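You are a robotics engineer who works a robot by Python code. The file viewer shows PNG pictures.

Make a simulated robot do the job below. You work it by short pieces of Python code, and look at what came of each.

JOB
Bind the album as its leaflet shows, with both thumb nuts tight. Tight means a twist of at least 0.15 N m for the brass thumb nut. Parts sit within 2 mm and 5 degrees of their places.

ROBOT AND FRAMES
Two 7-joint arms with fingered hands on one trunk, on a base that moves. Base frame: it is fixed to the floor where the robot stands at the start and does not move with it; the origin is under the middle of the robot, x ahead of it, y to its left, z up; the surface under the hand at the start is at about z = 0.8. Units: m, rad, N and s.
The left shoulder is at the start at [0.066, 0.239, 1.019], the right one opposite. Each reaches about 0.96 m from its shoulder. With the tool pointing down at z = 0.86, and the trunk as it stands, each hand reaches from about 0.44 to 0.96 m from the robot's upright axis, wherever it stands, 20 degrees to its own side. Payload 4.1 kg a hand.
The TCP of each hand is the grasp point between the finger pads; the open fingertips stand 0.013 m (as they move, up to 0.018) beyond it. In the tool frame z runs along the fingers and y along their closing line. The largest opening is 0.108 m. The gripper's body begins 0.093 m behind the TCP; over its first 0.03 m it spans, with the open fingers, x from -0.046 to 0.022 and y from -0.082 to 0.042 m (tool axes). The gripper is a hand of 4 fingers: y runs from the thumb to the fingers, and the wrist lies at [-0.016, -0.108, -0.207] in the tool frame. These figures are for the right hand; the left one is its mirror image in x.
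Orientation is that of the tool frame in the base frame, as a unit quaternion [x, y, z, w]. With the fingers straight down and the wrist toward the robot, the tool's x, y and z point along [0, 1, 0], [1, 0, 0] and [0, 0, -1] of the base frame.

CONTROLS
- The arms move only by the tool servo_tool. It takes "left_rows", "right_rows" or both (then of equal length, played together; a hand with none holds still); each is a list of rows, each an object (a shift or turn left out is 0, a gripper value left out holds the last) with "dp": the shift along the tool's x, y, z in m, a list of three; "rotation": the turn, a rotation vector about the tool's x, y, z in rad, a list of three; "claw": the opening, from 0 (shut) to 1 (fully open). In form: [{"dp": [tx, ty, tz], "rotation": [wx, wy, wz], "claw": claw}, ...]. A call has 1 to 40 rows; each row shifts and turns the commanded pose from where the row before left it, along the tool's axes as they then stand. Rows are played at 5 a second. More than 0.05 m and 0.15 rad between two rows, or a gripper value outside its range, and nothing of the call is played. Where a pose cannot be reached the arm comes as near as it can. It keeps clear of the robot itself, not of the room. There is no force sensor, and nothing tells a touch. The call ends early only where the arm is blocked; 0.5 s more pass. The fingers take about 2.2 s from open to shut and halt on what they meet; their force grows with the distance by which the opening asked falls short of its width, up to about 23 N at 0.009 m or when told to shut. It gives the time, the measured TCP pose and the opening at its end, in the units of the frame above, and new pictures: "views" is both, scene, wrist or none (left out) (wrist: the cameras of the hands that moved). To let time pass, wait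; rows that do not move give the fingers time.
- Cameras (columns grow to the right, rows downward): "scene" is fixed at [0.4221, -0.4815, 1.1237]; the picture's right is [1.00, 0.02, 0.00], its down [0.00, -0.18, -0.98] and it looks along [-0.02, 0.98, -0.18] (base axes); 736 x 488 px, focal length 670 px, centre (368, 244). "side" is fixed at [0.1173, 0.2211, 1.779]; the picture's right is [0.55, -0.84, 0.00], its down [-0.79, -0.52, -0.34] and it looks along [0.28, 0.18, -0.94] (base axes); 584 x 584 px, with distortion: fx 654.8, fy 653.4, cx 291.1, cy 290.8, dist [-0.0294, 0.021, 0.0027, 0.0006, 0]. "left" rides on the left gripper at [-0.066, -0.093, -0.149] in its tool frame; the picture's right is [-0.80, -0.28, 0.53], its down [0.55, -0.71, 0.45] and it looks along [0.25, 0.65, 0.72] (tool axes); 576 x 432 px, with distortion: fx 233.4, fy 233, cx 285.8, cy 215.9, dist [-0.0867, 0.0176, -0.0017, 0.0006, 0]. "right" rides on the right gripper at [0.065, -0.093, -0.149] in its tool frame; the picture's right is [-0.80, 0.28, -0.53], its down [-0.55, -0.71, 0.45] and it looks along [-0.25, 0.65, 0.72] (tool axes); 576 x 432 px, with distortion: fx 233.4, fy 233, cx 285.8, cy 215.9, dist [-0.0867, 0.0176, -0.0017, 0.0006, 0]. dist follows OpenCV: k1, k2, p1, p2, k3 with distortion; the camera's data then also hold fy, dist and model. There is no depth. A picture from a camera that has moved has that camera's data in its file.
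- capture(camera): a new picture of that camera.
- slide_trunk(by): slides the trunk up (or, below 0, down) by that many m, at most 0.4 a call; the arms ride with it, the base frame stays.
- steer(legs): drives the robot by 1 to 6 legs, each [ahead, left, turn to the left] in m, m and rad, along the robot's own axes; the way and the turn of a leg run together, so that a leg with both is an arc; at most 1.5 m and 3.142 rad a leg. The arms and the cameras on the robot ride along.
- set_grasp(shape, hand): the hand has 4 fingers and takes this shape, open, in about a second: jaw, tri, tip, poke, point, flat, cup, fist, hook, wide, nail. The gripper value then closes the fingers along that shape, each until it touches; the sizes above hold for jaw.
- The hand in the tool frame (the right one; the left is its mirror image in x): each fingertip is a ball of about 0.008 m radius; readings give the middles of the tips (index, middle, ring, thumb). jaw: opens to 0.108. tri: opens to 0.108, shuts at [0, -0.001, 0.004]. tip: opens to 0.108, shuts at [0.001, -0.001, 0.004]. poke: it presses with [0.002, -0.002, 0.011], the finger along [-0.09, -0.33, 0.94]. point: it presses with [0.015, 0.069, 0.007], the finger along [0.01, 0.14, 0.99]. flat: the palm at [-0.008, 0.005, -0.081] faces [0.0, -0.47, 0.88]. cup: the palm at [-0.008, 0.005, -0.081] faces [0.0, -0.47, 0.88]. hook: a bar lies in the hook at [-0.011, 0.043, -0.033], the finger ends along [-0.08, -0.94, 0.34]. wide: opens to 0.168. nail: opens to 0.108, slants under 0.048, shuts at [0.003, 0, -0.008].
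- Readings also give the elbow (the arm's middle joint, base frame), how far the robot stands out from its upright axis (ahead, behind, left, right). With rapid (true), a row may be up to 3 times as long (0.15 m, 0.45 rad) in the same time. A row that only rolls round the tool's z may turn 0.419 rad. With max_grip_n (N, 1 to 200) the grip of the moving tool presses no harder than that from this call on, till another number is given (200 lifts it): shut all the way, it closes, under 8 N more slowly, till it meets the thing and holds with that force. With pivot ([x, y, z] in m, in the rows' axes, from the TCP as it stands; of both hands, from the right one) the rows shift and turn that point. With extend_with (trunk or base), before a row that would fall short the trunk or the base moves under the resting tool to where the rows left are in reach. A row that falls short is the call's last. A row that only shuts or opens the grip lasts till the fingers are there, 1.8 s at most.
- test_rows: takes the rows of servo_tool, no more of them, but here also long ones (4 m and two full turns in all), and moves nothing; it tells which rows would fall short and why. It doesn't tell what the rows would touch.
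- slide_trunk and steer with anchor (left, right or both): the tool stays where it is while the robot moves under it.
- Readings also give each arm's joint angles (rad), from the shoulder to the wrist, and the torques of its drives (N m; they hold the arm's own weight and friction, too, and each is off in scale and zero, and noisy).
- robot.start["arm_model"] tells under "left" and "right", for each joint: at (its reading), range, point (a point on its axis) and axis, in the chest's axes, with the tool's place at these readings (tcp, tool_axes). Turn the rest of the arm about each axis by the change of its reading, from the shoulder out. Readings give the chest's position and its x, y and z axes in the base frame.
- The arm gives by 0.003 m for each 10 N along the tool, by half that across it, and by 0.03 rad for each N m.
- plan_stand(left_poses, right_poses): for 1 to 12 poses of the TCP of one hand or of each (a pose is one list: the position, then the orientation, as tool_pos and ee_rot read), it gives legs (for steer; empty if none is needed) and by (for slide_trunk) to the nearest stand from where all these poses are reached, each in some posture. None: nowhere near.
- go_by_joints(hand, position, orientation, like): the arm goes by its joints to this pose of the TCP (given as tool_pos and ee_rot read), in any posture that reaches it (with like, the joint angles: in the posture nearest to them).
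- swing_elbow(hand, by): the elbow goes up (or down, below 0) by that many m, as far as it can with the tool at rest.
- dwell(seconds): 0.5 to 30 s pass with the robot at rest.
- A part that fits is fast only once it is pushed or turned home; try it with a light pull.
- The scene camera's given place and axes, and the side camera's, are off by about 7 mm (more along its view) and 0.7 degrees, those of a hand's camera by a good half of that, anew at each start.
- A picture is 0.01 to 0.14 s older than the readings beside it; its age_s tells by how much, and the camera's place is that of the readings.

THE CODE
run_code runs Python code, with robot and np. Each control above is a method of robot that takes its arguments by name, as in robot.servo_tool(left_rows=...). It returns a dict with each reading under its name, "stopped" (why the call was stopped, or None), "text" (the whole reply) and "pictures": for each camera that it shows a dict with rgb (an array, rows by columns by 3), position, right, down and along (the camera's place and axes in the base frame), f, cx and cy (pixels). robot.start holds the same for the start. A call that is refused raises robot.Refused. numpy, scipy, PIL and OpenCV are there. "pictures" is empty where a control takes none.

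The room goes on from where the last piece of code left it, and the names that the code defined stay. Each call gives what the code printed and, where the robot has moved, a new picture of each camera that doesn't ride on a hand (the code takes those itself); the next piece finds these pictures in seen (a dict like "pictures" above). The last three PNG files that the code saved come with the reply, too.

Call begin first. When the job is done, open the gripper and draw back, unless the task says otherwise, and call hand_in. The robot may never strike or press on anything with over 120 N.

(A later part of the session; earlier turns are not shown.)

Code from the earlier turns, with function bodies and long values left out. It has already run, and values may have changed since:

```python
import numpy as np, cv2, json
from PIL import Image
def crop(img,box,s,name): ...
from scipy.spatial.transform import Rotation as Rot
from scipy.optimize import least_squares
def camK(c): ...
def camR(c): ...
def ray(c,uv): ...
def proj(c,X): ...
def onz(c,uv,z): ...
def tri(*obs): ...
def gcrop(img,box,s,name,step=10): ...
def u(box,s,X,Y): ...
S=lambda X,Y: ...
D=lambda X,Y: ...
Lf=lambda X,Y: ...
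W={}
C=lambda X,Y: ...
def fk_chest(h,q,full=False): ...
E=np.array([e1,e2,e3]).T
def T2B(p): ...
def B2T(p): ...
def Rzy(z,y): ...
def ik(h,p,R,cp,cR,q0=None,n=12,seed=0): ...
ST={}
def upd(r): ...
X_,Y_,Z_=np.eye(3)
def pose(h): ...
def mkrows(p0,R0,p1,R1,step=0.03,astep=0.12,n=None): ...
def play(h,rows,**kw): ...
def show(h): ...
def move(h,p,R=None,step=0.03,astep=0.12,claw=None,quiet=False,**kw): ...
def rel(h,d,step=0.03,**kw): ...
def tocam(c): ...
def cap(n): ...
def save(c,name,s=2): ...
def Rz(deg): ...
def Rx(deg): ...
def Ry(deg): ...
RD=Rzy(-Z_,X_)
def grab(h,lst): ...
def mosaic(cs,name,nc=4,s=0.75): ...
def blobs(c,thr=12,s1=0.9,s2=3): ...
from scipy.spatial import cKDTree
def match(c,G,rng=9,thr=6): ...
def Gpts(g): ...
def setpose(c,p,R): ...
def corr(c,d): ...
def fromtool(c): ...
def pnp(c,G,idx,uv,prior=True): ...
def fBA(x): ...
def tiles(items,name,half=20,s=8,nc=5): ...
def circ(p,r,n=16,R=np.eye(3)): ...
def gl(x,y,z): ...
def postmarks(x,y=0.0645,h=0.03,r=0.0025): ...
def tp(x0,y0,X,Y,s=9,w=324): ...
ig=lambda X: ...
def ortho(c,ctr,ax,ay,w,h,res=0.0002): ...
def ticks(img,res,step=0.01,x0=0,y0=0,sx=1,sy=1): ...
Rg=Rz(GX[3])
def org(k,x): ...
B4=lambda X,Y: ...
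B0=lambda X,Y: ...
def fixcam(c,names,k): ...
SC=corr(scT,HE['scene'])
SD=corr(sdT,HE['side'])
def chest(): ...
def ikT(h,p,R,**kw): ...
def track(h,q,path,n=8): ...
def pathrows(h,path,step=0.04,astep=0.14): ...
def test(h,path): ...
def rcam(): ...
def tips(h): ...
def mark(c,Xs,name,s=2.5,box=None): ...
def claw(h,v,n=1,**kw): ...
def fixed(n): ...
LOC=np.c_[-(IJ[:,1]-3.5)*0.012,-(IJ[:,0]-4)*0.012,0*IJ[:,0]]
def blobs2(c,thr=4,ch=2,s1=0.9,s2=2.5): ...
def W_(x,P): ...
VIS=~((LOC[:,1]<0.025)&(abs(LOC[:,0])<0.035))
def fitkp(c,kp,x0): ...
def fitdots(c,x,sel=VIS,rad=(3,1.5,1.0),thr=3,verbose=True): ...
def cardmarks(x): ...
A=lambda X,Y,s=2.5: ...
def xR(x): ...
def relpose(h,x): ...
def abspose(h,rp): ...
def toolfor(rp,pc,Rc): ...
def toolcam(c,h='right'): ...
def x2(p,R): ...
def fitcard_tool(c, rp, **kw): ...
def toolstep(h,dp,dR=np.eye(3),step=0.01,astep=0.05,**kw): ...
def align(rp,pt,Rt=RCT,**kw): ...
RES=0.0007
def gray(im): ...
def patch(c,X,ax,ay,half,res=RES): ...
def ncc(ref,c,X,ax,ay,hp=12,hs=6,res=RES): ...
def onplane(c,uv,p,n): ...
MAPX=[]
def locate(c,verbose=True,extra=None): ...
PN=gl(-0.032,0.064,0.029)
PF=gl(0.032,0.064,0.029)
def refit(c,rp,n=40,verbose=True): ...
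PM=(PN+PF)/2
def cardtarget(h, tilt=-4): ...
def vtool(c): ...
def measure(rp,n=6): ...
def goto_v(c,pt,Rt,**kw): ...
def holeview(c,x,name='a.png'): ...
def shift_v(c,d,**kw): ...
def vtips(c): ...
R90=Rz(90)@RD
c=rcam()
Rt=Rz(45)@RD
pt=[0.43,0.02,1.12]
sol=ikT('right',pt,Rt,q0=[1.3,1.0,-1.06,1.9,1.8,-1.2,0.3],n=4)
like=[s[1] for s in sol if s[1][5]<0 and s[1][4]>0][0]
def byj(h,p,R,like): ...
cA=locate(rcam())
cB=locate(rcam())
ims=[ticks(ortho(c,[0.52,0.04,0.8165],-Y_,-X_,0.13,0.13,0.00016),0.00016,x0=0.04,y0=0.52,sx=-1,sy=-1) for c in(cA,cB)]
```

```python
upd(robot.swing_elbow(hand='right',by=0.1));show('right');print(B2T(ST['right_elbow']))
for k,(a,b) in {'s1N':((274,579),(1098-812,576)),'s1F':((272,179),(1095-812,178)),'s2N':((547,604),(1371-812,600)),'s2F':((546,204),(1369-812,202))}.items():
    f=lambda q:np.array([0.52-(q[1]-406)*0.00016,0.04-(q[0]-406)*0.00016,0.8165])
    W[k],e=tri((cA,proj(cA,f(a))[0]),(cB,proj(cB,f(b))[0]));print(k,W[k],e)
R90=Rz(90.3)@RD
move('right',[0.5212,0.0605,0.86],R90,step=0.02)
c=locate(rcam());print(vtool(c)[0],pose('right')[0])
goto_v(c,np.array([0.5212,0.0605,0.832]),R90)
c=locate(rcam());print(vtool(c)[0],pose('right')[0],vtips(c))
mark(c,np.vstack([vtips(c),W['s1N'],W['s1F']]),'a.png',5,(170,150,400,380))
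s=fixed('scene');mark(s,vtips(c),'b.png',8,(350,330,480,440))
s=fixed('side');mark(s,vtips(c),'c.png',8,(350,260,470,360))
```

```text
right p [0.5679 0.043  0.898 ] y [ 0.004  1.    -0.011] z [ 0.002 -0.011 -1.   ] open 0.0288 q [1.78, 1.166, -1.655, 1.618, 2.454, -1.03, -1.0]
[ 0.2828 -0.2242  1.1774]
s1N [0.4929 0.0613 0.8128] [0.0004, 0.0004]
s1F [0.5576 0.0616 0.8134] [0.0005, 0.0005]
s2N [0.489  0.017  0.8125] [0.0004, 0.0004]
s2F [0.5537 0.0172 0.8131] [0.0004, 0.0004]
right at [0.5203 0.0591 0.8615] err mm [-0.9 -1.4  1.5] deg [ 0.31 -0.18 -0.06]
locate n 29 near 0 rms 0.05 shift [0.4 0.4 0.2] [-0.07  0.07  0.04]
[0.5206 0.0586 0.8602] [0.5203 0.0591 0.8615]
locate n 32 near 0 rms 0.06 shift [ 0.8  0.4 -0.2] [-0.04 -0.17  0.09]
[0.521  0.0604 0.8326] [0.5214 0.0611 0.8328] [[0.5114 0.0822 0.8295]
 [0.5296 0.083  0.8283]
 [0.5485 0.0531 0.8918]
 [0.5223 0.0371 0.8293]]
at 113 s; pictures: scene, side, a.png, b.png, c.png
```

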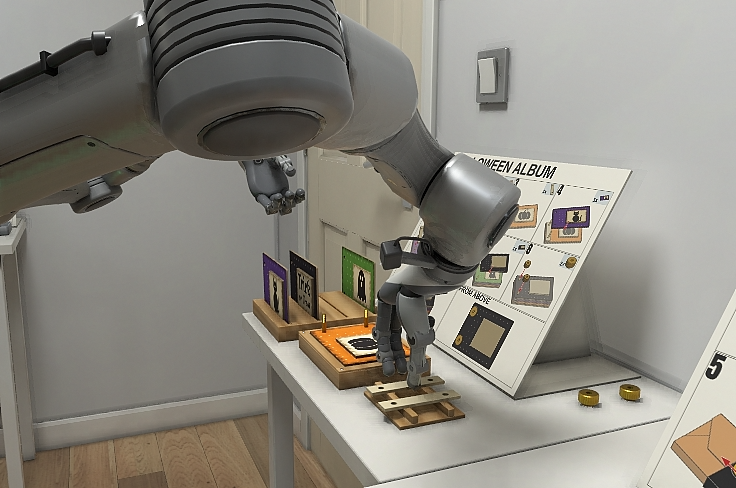

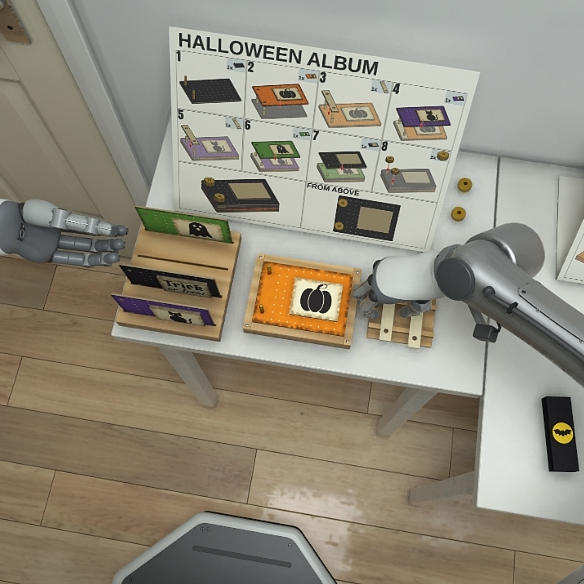

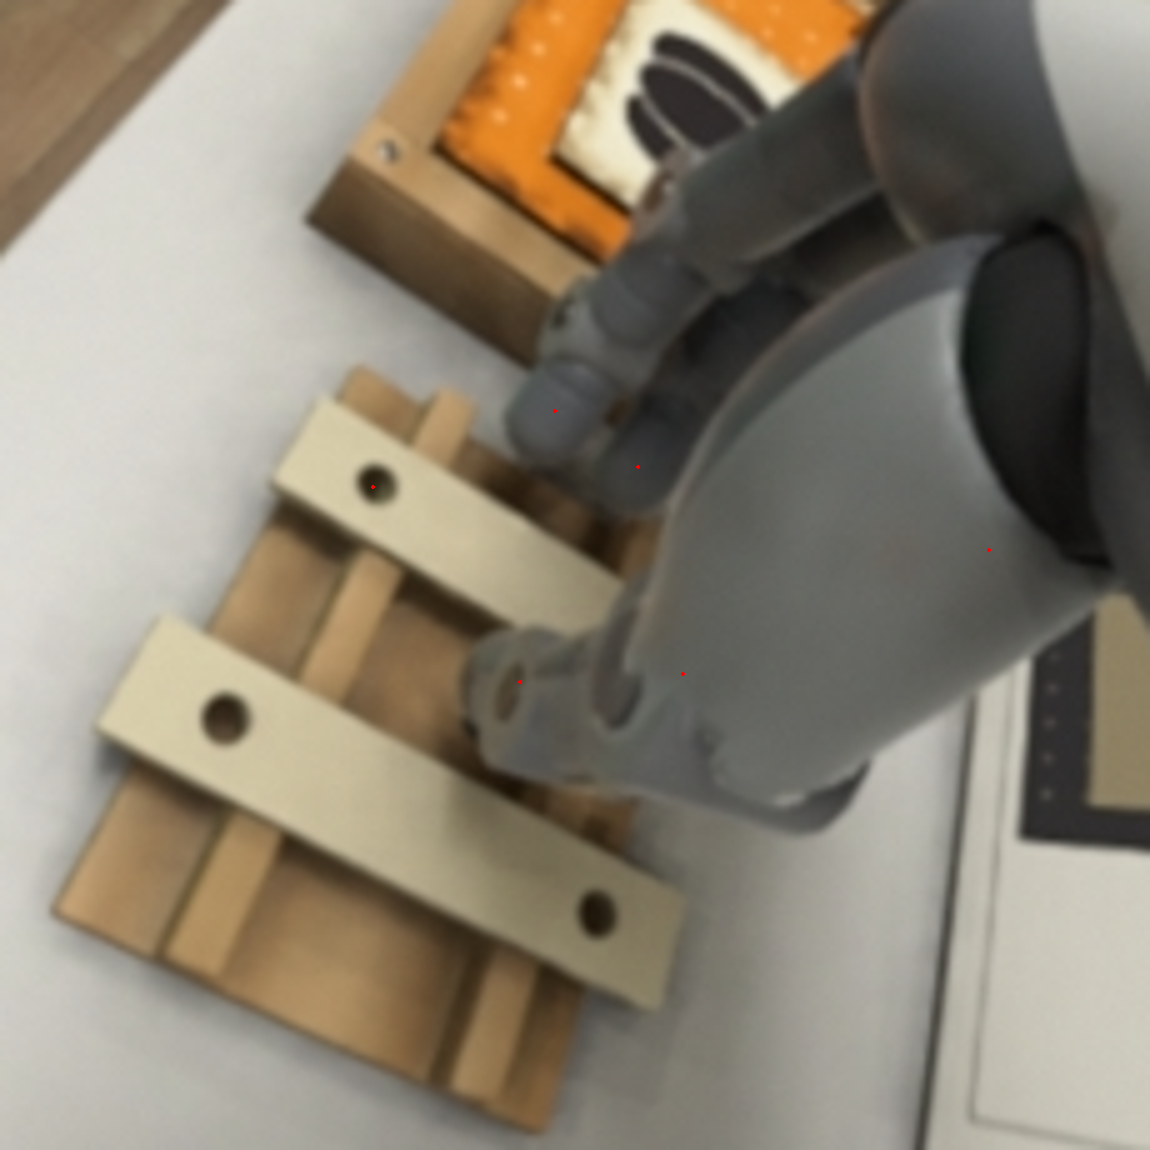

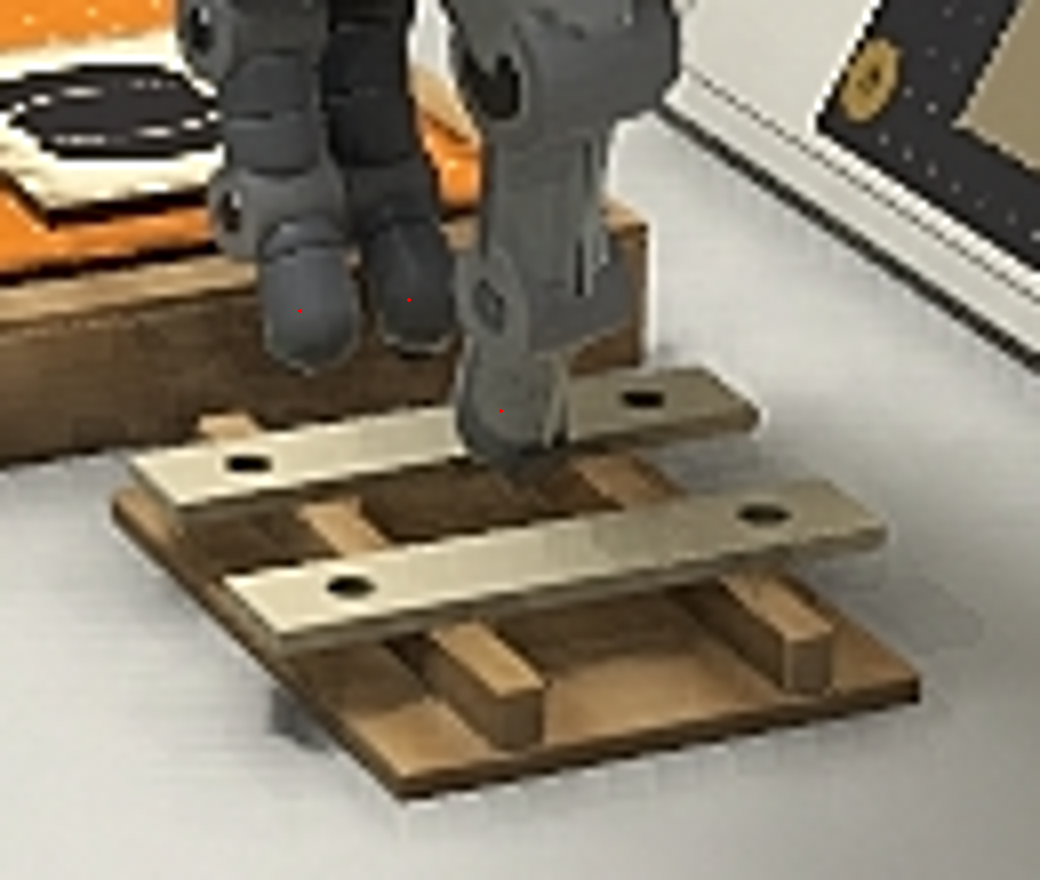

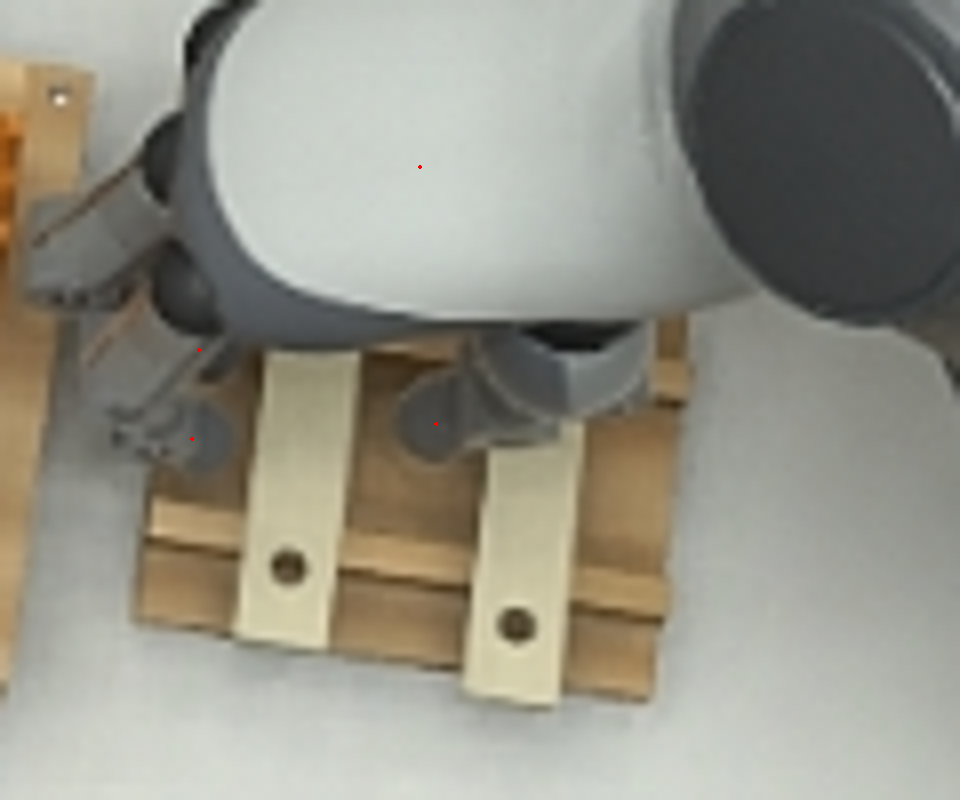

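```python
goto_v(c,np.array([0.5214,0.0608,0.8165]),R90,step=0.005)
c=locate(rcam());print(vtool(c)[0],pose('right')[0],vtips(c))
s1=fixed('scene')
claw('right',0.0,max_grip_n=10);claw('right',0.0,2);print(ST['right_opening'],ST['right_fingertips'])
c=locate(rcam());s2=fixed('scene')
rel('right',[0,0,0.024],step=0.006)
c=locate(rcam());s3=fixed('scene');print(ST['right_opening'],ST['right_fingertips'])
mark(c,vtips(c),'a.png',5,(170,150,400,380))
Image.fromarray(np.hstack([mark(s,[PN],None,5,(350,330,480,440)) for s in(s1,s2,s3)])).save('b.png')
```

```text
locate n 40 near 0 rms 0.04 shift [1.9 1.6 0.8] [-0.05 -0.14  0.05]
[0.522  0.0605 0.8182] [0.521  0.0594 0.8185] [[0.5126 0.0825 0.815 ]
 [0.5309 0.0831 0.8141]
 [0.5488 0.0529 0.8777]
 [0.5231 0.0372 0.8149]]
0.0129 [[0.0088, 0.0143, 0.0038], [-0.0097, 0.0141, 0.004], [-0.0272, -0.0059, -0.0701], [0.0001, -0.0152, 0.0029]]
locate n 40 near 0 rms 0.05 shift [1.9 1.5 0.8] [-0.04 -0.14  0.04]
locate n 31 near 0 rms 0.06 shift [1.1 0.7 0.3] [ 0.03 -0.12  0.23]
0.0122 [[0.0109, 0.0141, 0.0038], [-0.0097, 0.0141, 0.004], [-0.0267, -0.0038, -0.071], [-0.0006, -0.0159, 0.0031]]
at 118 s; pictures: scene, side, a.png, b.png
```

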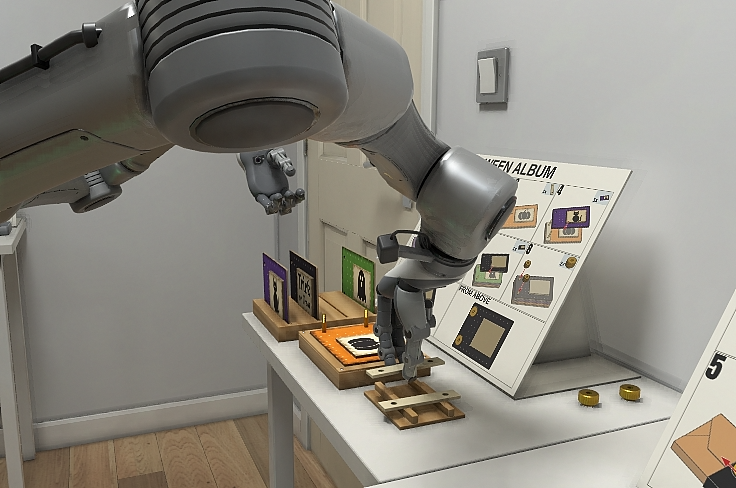

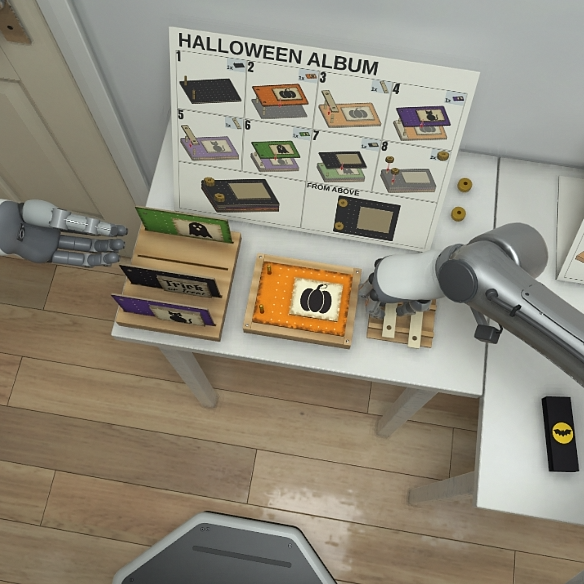

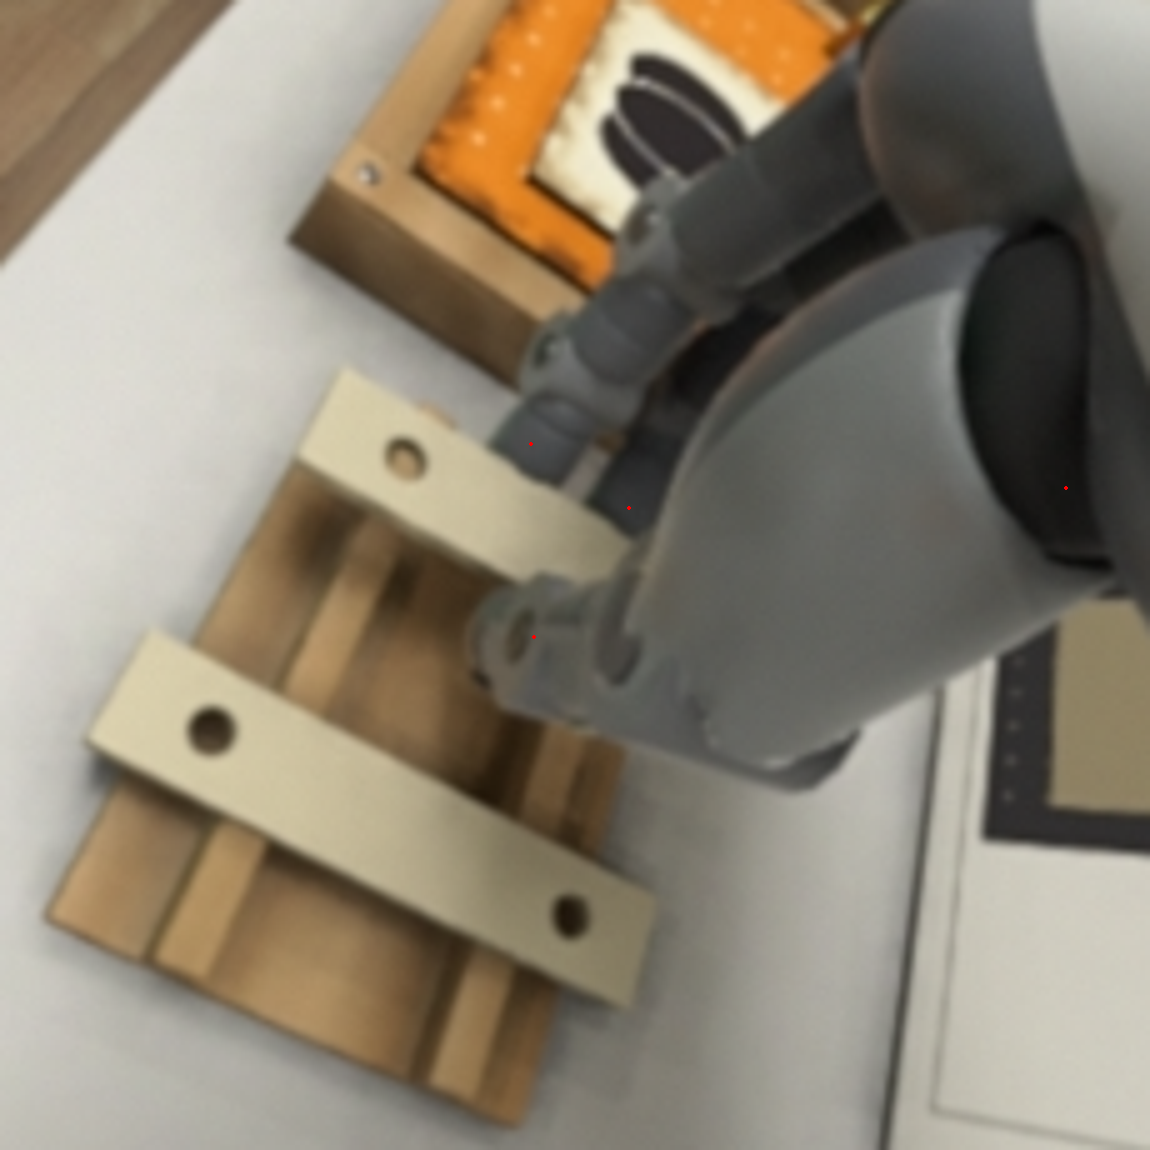

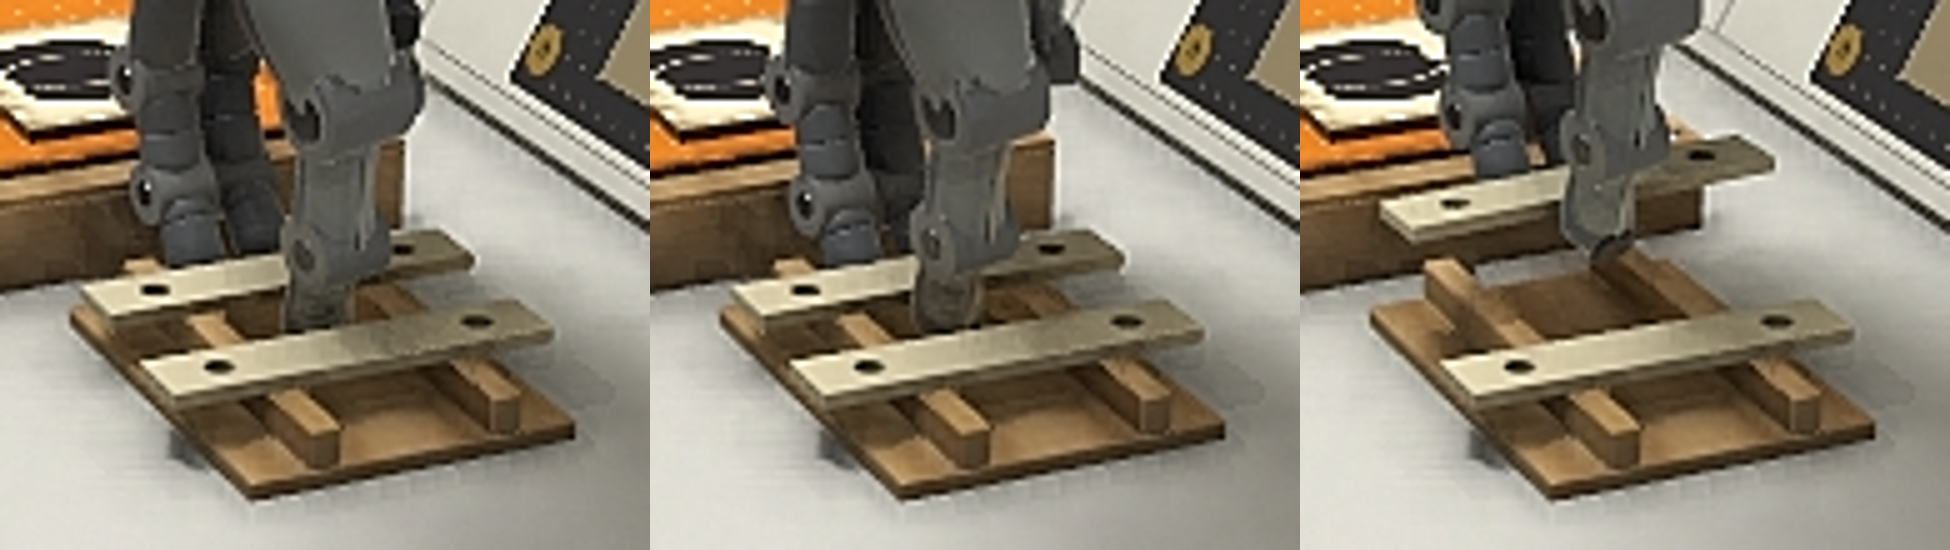

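```python
from scipy.ndimage import map_coordinates
def edgefind(c,P,N,rng=3.0,minc=14):
    # P points, N outward normals (3D); returns measured edge px, px normals, ok
    a=proj(c,P);n3=proj(c,P+N[0]*1e-4)-a;t=proj(c,P+N[1]*1e-4)-a;t/=np.linalg.norm(t,axis=1)[:,None]
    n=np.c_[-t[:,1],t[:,0]];n*=np.sign((n*n3).sum(1))[:,None]
    s=np.arange(-rng,rng+.01,0.25);Q=a[:,None]+s[None,:,None]*n[:,None]
    img=(c['rgb'].astype(float)/255)**1.0*255
    I=np.stack([map_coordinates(img[...,k],[Q[...,1],Q[...,0]],order=3,mode='nearest') for k in range(3)],-1)
    g=np.linalg.norm(I[:,2:]-I[:,:-2],axis=2)*2;k=g.argmax(1);kk=np.clip(k,1,g.shape[1]-2);r=np.arange(len(k))
    off=(g[r,kk+1]-g[r,kk-1])/2/np.maximum(2*g[r,kk]-g[r,kk+1]-g[r,kk-1],1e-6)
    e=s[1:-1][kk]+np.clip(off,-1,1)*.25
    return a+e[:,None]*n,n,(k==kk)&(g[r,kk]>minc)
def seg(a,b,n,N): 
    P=np.linspace(a,b,n);t=np.array(b,float)-a;t/=np.linalg.norm(t);return P,np.tile(N,(n,1)).astype(float),np.tile(t,(n,1))
def ring(p,r,n,sign=-1):
    a=np.arange(n)*2*np.pi/n;U=np.c_[np.cos(a),np.sin(a),0*a];return np.array(p)+r*U,sign*U,np.c_[-np.sin(a),np.cos(a),0*a]
def cat(*L): return tuple(np.vstack([l[i] for l in L]) for i in range(3))
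hl,hw=0.047,0.009
nearend=[seg([-hl,-0.007,0],[-hl,0.007,0],8,[-1,0,0]),ring([-0.032,0,0],0.0035,16)]
SM={'right':cat(*nearend,seg([-0.045,hw,0],[0.004,hw,0],20,[0,1,0]),seg([-0.045,-hw,0],[-0.012,-hw,0],16,[0,-1,0])),
    'side':cat(*nearend,seg([-0.045,hw,0],[-0.024,hw,0],10,[0,1,0]),seg([-0.045,-hw,0],[-0.024,-hw,0],10,[0,-1,0])),
    'scene':cat(seg([-0.045,hw,0],[-0.02,hw,0],10,[0,1,0]),seg([-0.045,-hw,0],[-0.02,-hw,0],10,[0,-1,0]),seg([0.03,hw,0],[0.045,hw,0],8,[0,1,0]),seg([0.02,-hw,0],[0.045,-hw,0],10,[0,-1,0]),seg([-hl,-0.007,0],[-hl,0.007,0],5,[-1,0,0]))}
def fitedges(views,x,rngs=(4,2.5,2,1.5),sig=[.003,.003,.003,.06,.06,.06]):
    x0=x.copy()
    for rg in rngs:
        ob=[]
        for c,(Pm,Nm,Tm),w in views:
            R=xR(x);e,n,ok=edgefind(c,W_(x,Pm),(Nm@R.T,Tm@R.T),rg if c['f']<300 else max(1.5,rg*.6));ob.append((c,Pm[ok],e[ok],n[ok],w))
        f=lambda x:np.r_[np.concatenate([((proj(c,W_(x,Pm))-e)*n).sum(1)*w/0.25 for c,Pm,e,n,w in ob if len(Pm)]),(x-x0)/sig]
        r=least_squares(f,x,loss='cauchy',x_scale=1e-3);x=r.x
    print('edges',[len(o[1]) for o in ob],'med',np.median(abs(r.fun[:-6])).round(2),'p',x[:3],'deg',np.degrees(x[3:]).round(1));return x
srp=(np.array([-0.0028,0,0.0025]),R90.T@Rg)
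def stripmeasure(srp,fig='a.png'):
    c=locate(rcam());p,R=vtool(c);x=x2(p+R@srp[0],R@srp[1]);s=fixed('scene');d=fixed('side')
    x=fitedges([(c,SM['right'],1),(s,SM['scene'],0.7),(d,SM['side'],0.5)],x)
    print(' hN-PN',((W_(x,[-0.032,0,0])[0]-PN)*1e3).round(2),'hF-PF',((W_(x,[0.032,0,0])[0]-PF)*1e3).round(2))
    it=[(k,proj(k,W_(x,q))[0],proj(k,np.vstack([W_(x,SM[n][0]),W_(x,[[0.032,0,0],[-0.032,0,0]]),PN,PF]))) for k,n,q in((c,'right',[-0.022,0,0]),(s,'scene',[0,0,-0.008]),(d,'side',[-0.02,0,0]))]
    tiles(it,fig,half=42,s=7,nc=3)
    return c,(R.T@(x[:3]-p),R.T@xR(x)),x
rel('right',[0,0,0.05],step=0.015)
move('right',[0.519,0.2506,0.89],R90,step=0.02)
move('right',*toolfor(srp,PM+[0,0,0.016],Rg),step=0.01)
c,srp,x=stripmeasure(srp);print(srp[0])
save(c,'b.png')
```

```text
right at [0.5213 0.2509 0.8885] err mm [ 2.3  0.3 -1.5] deg [-0.25 -0.07 -0.4 ]
right at [0.5188 0.2507 0.8709] err mm [0.2 0.1 0.4] deg [-0.07  0.25  0.19]
locate n 10 near 0 rms 0.12 shift [ 0.8  0.7 -0.3] [ 0.1  -0.04 -0.15]
edges [56, 34, 44] med 0.57 p [0.5217 0.2506 0.8672] deg [1.4 1.7 2.8]
 hN-PN [ 0.28 -1.41 16.11] hF-PF [ 0.17  1.4  14.26]
[-0.0034 -0.0006  0.0029]
at 123 s; pictures: scene, side, a.png, b.png
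```

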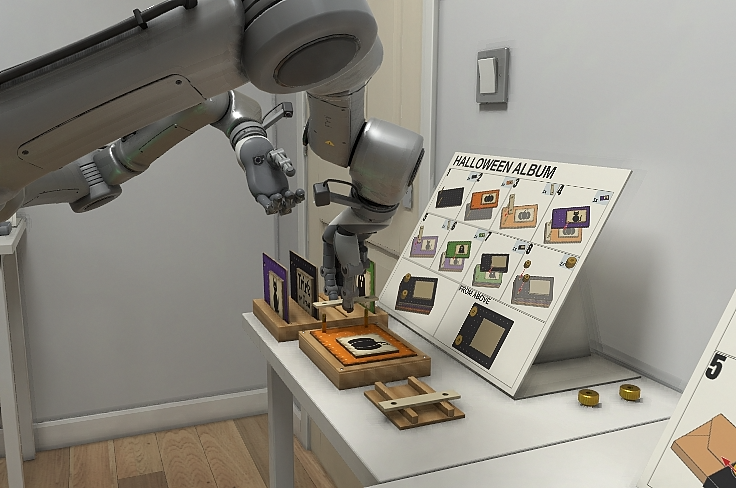

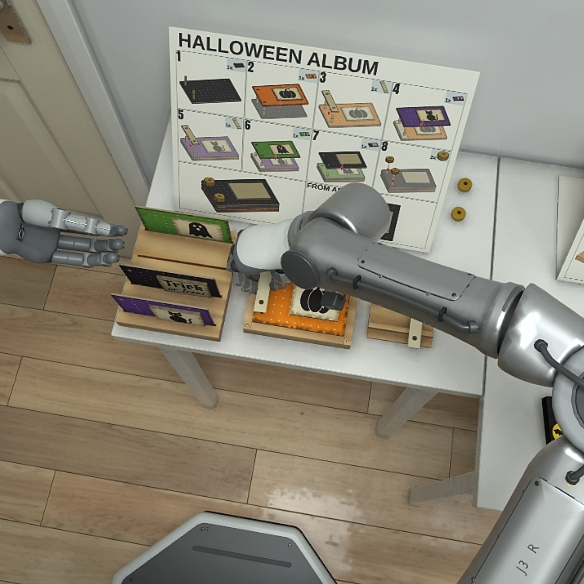

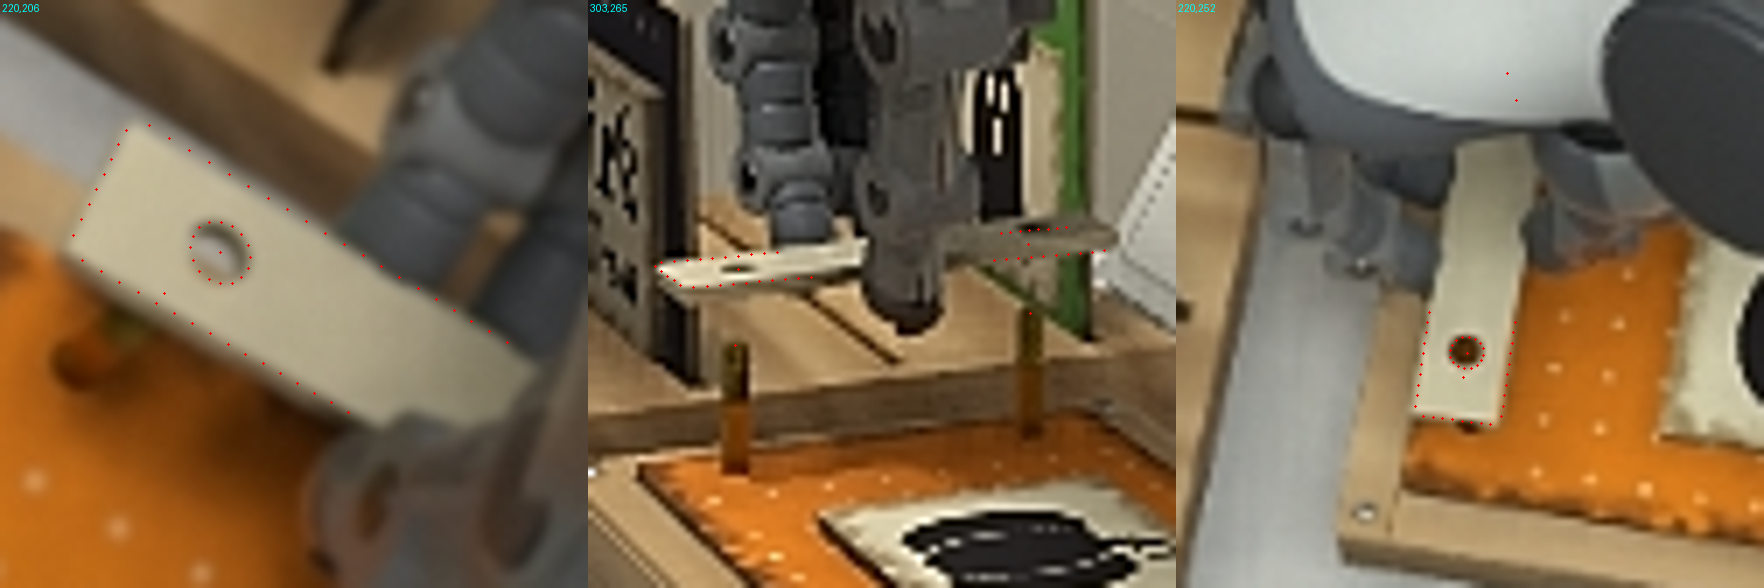

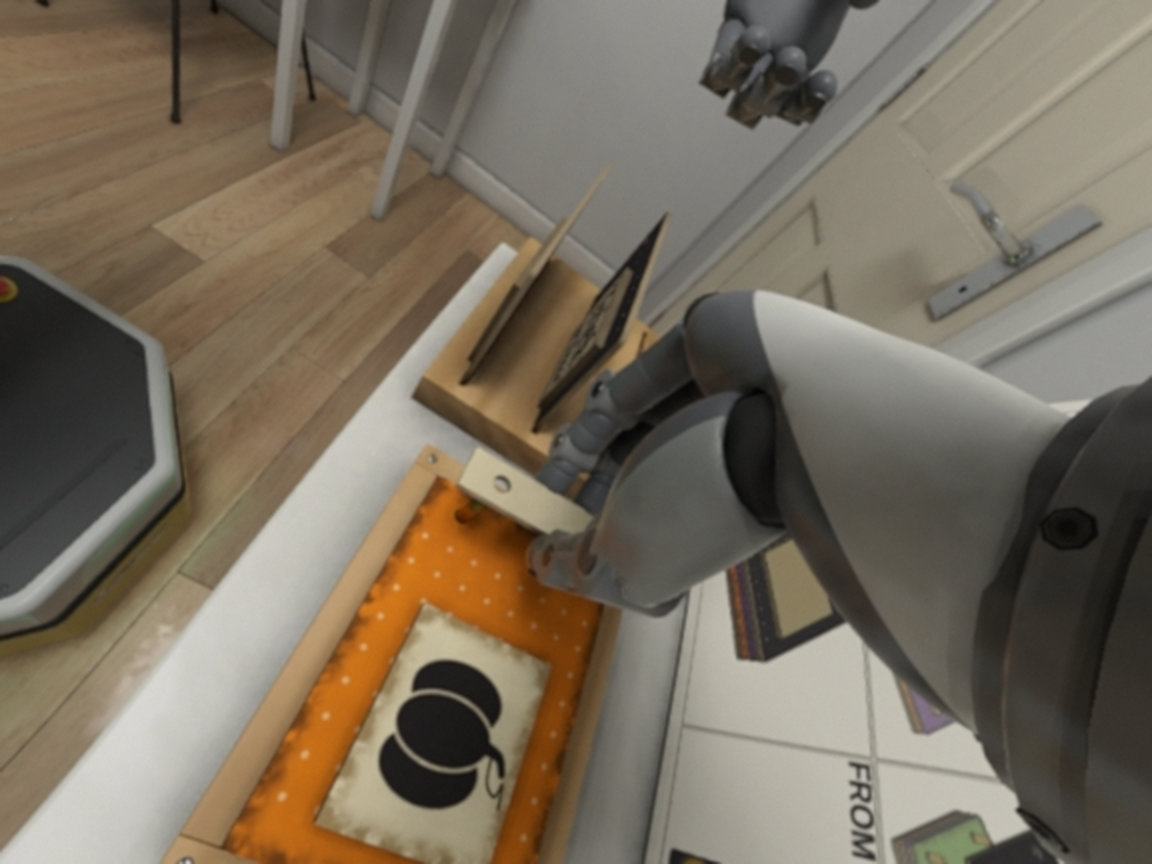

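```python
TOP={'x':np.r_[0.5211,0.1862,0.8255,0,0,np.radians(0.35)]}
def locate(c,verbose=True):
    c0=c;b=blobs2(c,3);t=cKDTree(b)
    for it in range(3):
        Xs=[];uv=[];w=[]
        for X,ax,ay,pt,res,hp in MAPX:
            m=ncc(pt,c,X,ax,ay,hp=hp,hs=6 if it==0 else 3,res=res)
            if m and m[0]>0.86: Xs.append(X);uv.append(m[1]);w.append(1 if res==RES else 2.5)
        nd=0
        if TOP['x'] is not None:
            Pd=W_(TOP['x'],LOC[VIS]);d,i=t.query(proj(c,Pd));ok=d<(2.5,1.2,0.8)[it];nd=ok.sum()
            Xs+=list(Pd[ok]);uv+=list(b[i[ok]]);w+=[1.01]*nd
        if len(Xs)<4: print('locate: too few');return c0
        Xs=np.array(Xs);uv=np.array(uv);w=np.array(w)
        def f(d): return np.r_[((proj(corr(c0,d),Xs)-uv)*w[:,None]).ravel()/0.3,d[:3]/0.001,d[3:]/0.003]
        r=least_squares(f,np.zeros(6),loss='soft_l1',x_scale=1e-3);c=corr(c0,r.x)
    if verbose: print('locate n',len(Xs),'near',(w>2).sum(),'dots',nd,'rms',round(np.median(abs(r.fun[:-6]))*0.3,2),'shift',(camR(c)@r.x[:3]*1e3).round(1),np.degrees(r.x[3:]).round(2))
    return c
def darkspot(c,uv,rx=4,ry=3):
    g=gray(c['rgb']);g=g/ (cv2.GaussianBlur(g,(0,0),2.0)+1);u0,v0=int(round(uv[0])),int(round(uv[1]))
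    k=cv2.GaussianBlur(g,(0,0),sigmaX=1.5,sigmaY=0.5)[v0-ry:v0+ry+1,u0-rx:u0+rx+1];y,x=np.unravel_index(k.argmin(),k.shape);u0+=x-rx;v0+=y-ry
    p=gray(c['rgb'])[v0-1:v0+2,u0-4:u0+5];w=np.maximum(0,np.percentile(p,70)*0.9-p);ys,xs=np.mgrid[-1:2,-4:5]
    return np.array([u0+(w*xs).sum()/w.sum(),v0+(w*ys).sum()/w.sum()])
def fitedges(views,x,ptobs=(),rngs=(4,2.5,2,1.5),sig=[.003,.003,.003,.06,.06,.06]):
    x0=x.copy()
    for rg in rngs:
        ob=[]
        for c,(Pm,Nm,Tm),w in views:
            R=xR(x);e,n,ok=edgefind(c,W_(x,Pm),(Nm@R.T,Tm@R.T),rg if c['f']<300 else max(1.5,rg*.6));ob.append((c,Pm[ok],e[ok],n[ok],w))
        f=lambda x:np.r_[np.concatenate([((proj(c,W_(x,Pm))-e)*n).sum(1)*w/0.25 for c,Pm,e,n,w in ob if len(Pm)]),np.ravel([(proj(c,W_(x,q))[0]-uv)/0.4 for c,q,uv in ptobs for _ in range(8)]),(x-x0)/sig]
        r=least_squares(f,x,loss='soft_l1',x_scale=1e-3);x=r.x
    print('edges',[len(o[1]) for o in ob],'med',np.median(abs(r.fun[:-6])).round(2),'p',x[:3],'deg',np.degrees(x[3:]).round(1),[(proj(c,W_(x,q))[0]-uv).round(1) for c,q,uv in ptobs]);return x
def stripmeasure(srp,fig='a.png'):
    c=locate(rcam());p,R=vtool(c);x=x2(p+R@srp[0],R@srp[1]);s=fixed('scene');d=fixed('side')
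    po=[(s,q,darkspot(s,proj(s,W_(x,q))[0])) for q in([-0.032,0,0],[0.032,0,0])]
    x=fitedges([(c,SM['right'],1),(d,SM['side'],0.4)],x,po)
    print(' hN-PN',((W_(x,[-0.032,0,0])[0]-PN)*1e3).round(2),'hF-PF',((W_(x,[0.032,0,0])[0]-PF)*1e3).round(2))
    it=[(k,proj(k,W_(x,q))[0],proj(k,np.vstack([W_(x,SM[n][0]),W_(x,[[0.032,0,0],[-0.032,0,0]]),PN,PF]))) for k,n,q in((c,'right',[-0.022,0,0]),(s,'scene',[0,0,-0.008]),(d,'side',[-0.02,0,0]))]
    tiles(it,fig,half=42,s=7,nc=3)
    return c,(R.T@(x[:3]-p),R.T@xR(x)),x
c,srp,x=stripmeasure(srp)
goto_v(c,*toolfor(srp,PM+[0,0,0.006],Rg@Rx(np.degrees(x[3]))))
c,srp,x=stripmeasure(srp,'b.png')
```

```text
locate n 39 near 0 dots 29 rms 0.05 shift [ 0.8  0.9 -0. ] [ 0.05 -0.09 -0.12]
edges [55, 44] med 0.41 p [0.5217 0.2496 0.869 ] deg [ 0.5 -2.   0.9] [array([0. , 0.2]), array([-0.2,  0. ])]
 hN-PN [ 0.32 -1.33 15.89] hF-PF [ 0.28 -0.74 18.16]
locate n 34 near 0 dots 28 rms 0.06 shift [ 0.5  0.9 -0.7] [ 0.1  -0.08 -0.1 ]
edges [60, 44] med 0.37 p [0.5216 0.2499 0.8573] deg [-1.6  0.8  0.9] [array([-0.2,  0.2]), array([0.1, 0. ])]
 hN-PN [ 0.19 -1.04  5.72] hF-PF [ 0.18 -0.38  4.8 ]
at 124 s; pictures: scene, side, a.png, b.png
```

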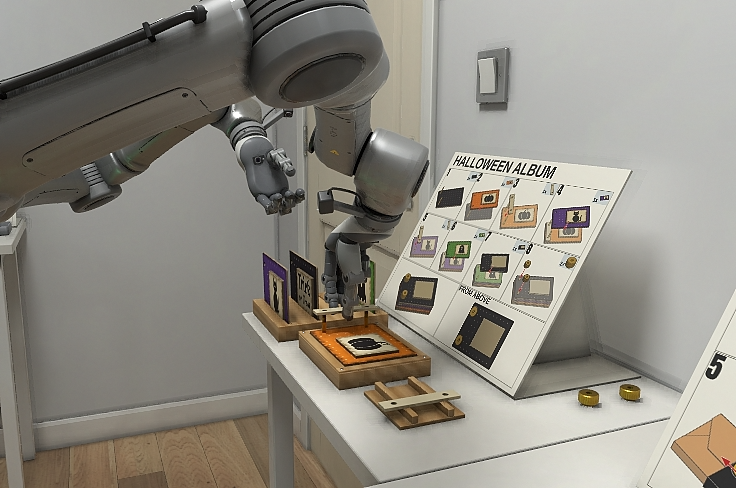

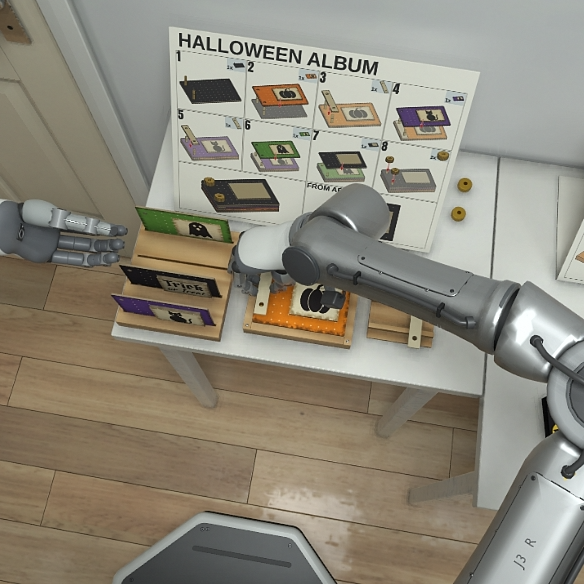

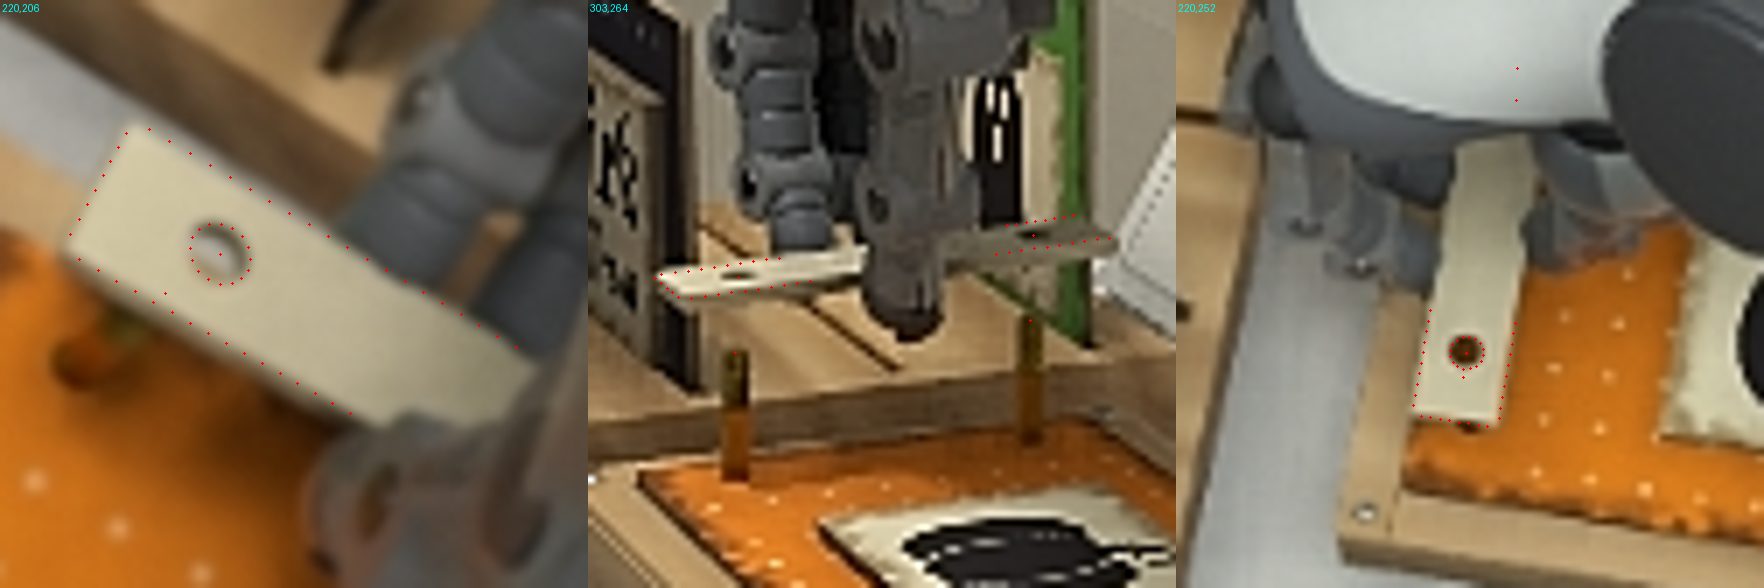

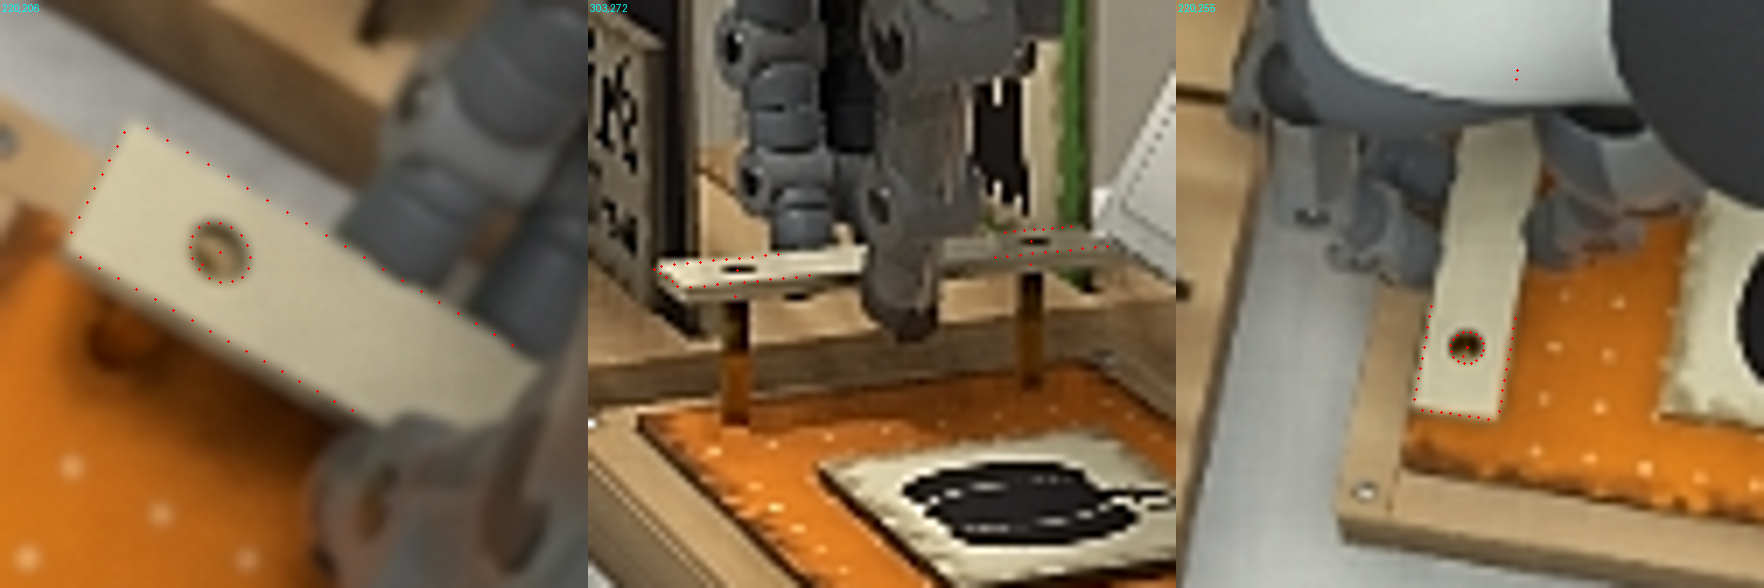

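```python
def serr(x): return max(np.linalg.norm((W_(x,[-0.032,0,0])[0]-PN)[:2]),np.linalg.norm((W_(x,[0.032,0,0])[0]-PF)[:2]))
for i in range(3):
    goto_v(c,*toolfor(srp,PM+[0,0,0.0045],Rg@Rx(np.degrees(x[3]))))
    c,srp,x=stripmeasure(srp,'a.png')
    if serr(x)<0.0007:break
if serr(x)<0.0007:
    e=x[:3]-PM;shift_v(c,[-e[0]*.6,-e[1]*.6,-0.007],step=0.0015)
    c,srp,x=stripmeasure(srp,'b.png');print(srp[0])
```

```text
locate n 35 near 0 dots 28 rms 0.07 shift [0.7 0.6 0.3] [ 0.07  0.01 -0.07]
edges [60, 44] med 0.47 p [0.5214 0.2505 0.8569] deg [-2.3 -0.1  0.2] [array([-0.3,  0.6]), array([-0.3, -0.1])]
 hN-PN [-0.08 -0.02  4.86] hF-PF [-0.08 -0.19  4.95]
locate n 34 near 0 dots 28 rms 0.07 shift [ 0.5 -0.8  0.5] [ 0.21  0.02 -0.31]
edges [59, 33] med 0.59 p [0.5215 0.25   0.8483] deg [ 2.7 -3.5 -2.2] [array([ 2.3, -0.8]), array([-0.,  0.])]
 hN-PN [ 0.13  0.84 -5.67] hF-PF [-0.04 -2.09 -1.8 ]
[-0.004  -0.0014  0.0024]
at 126 s; pictures: scene, side, a.png, b.png
```

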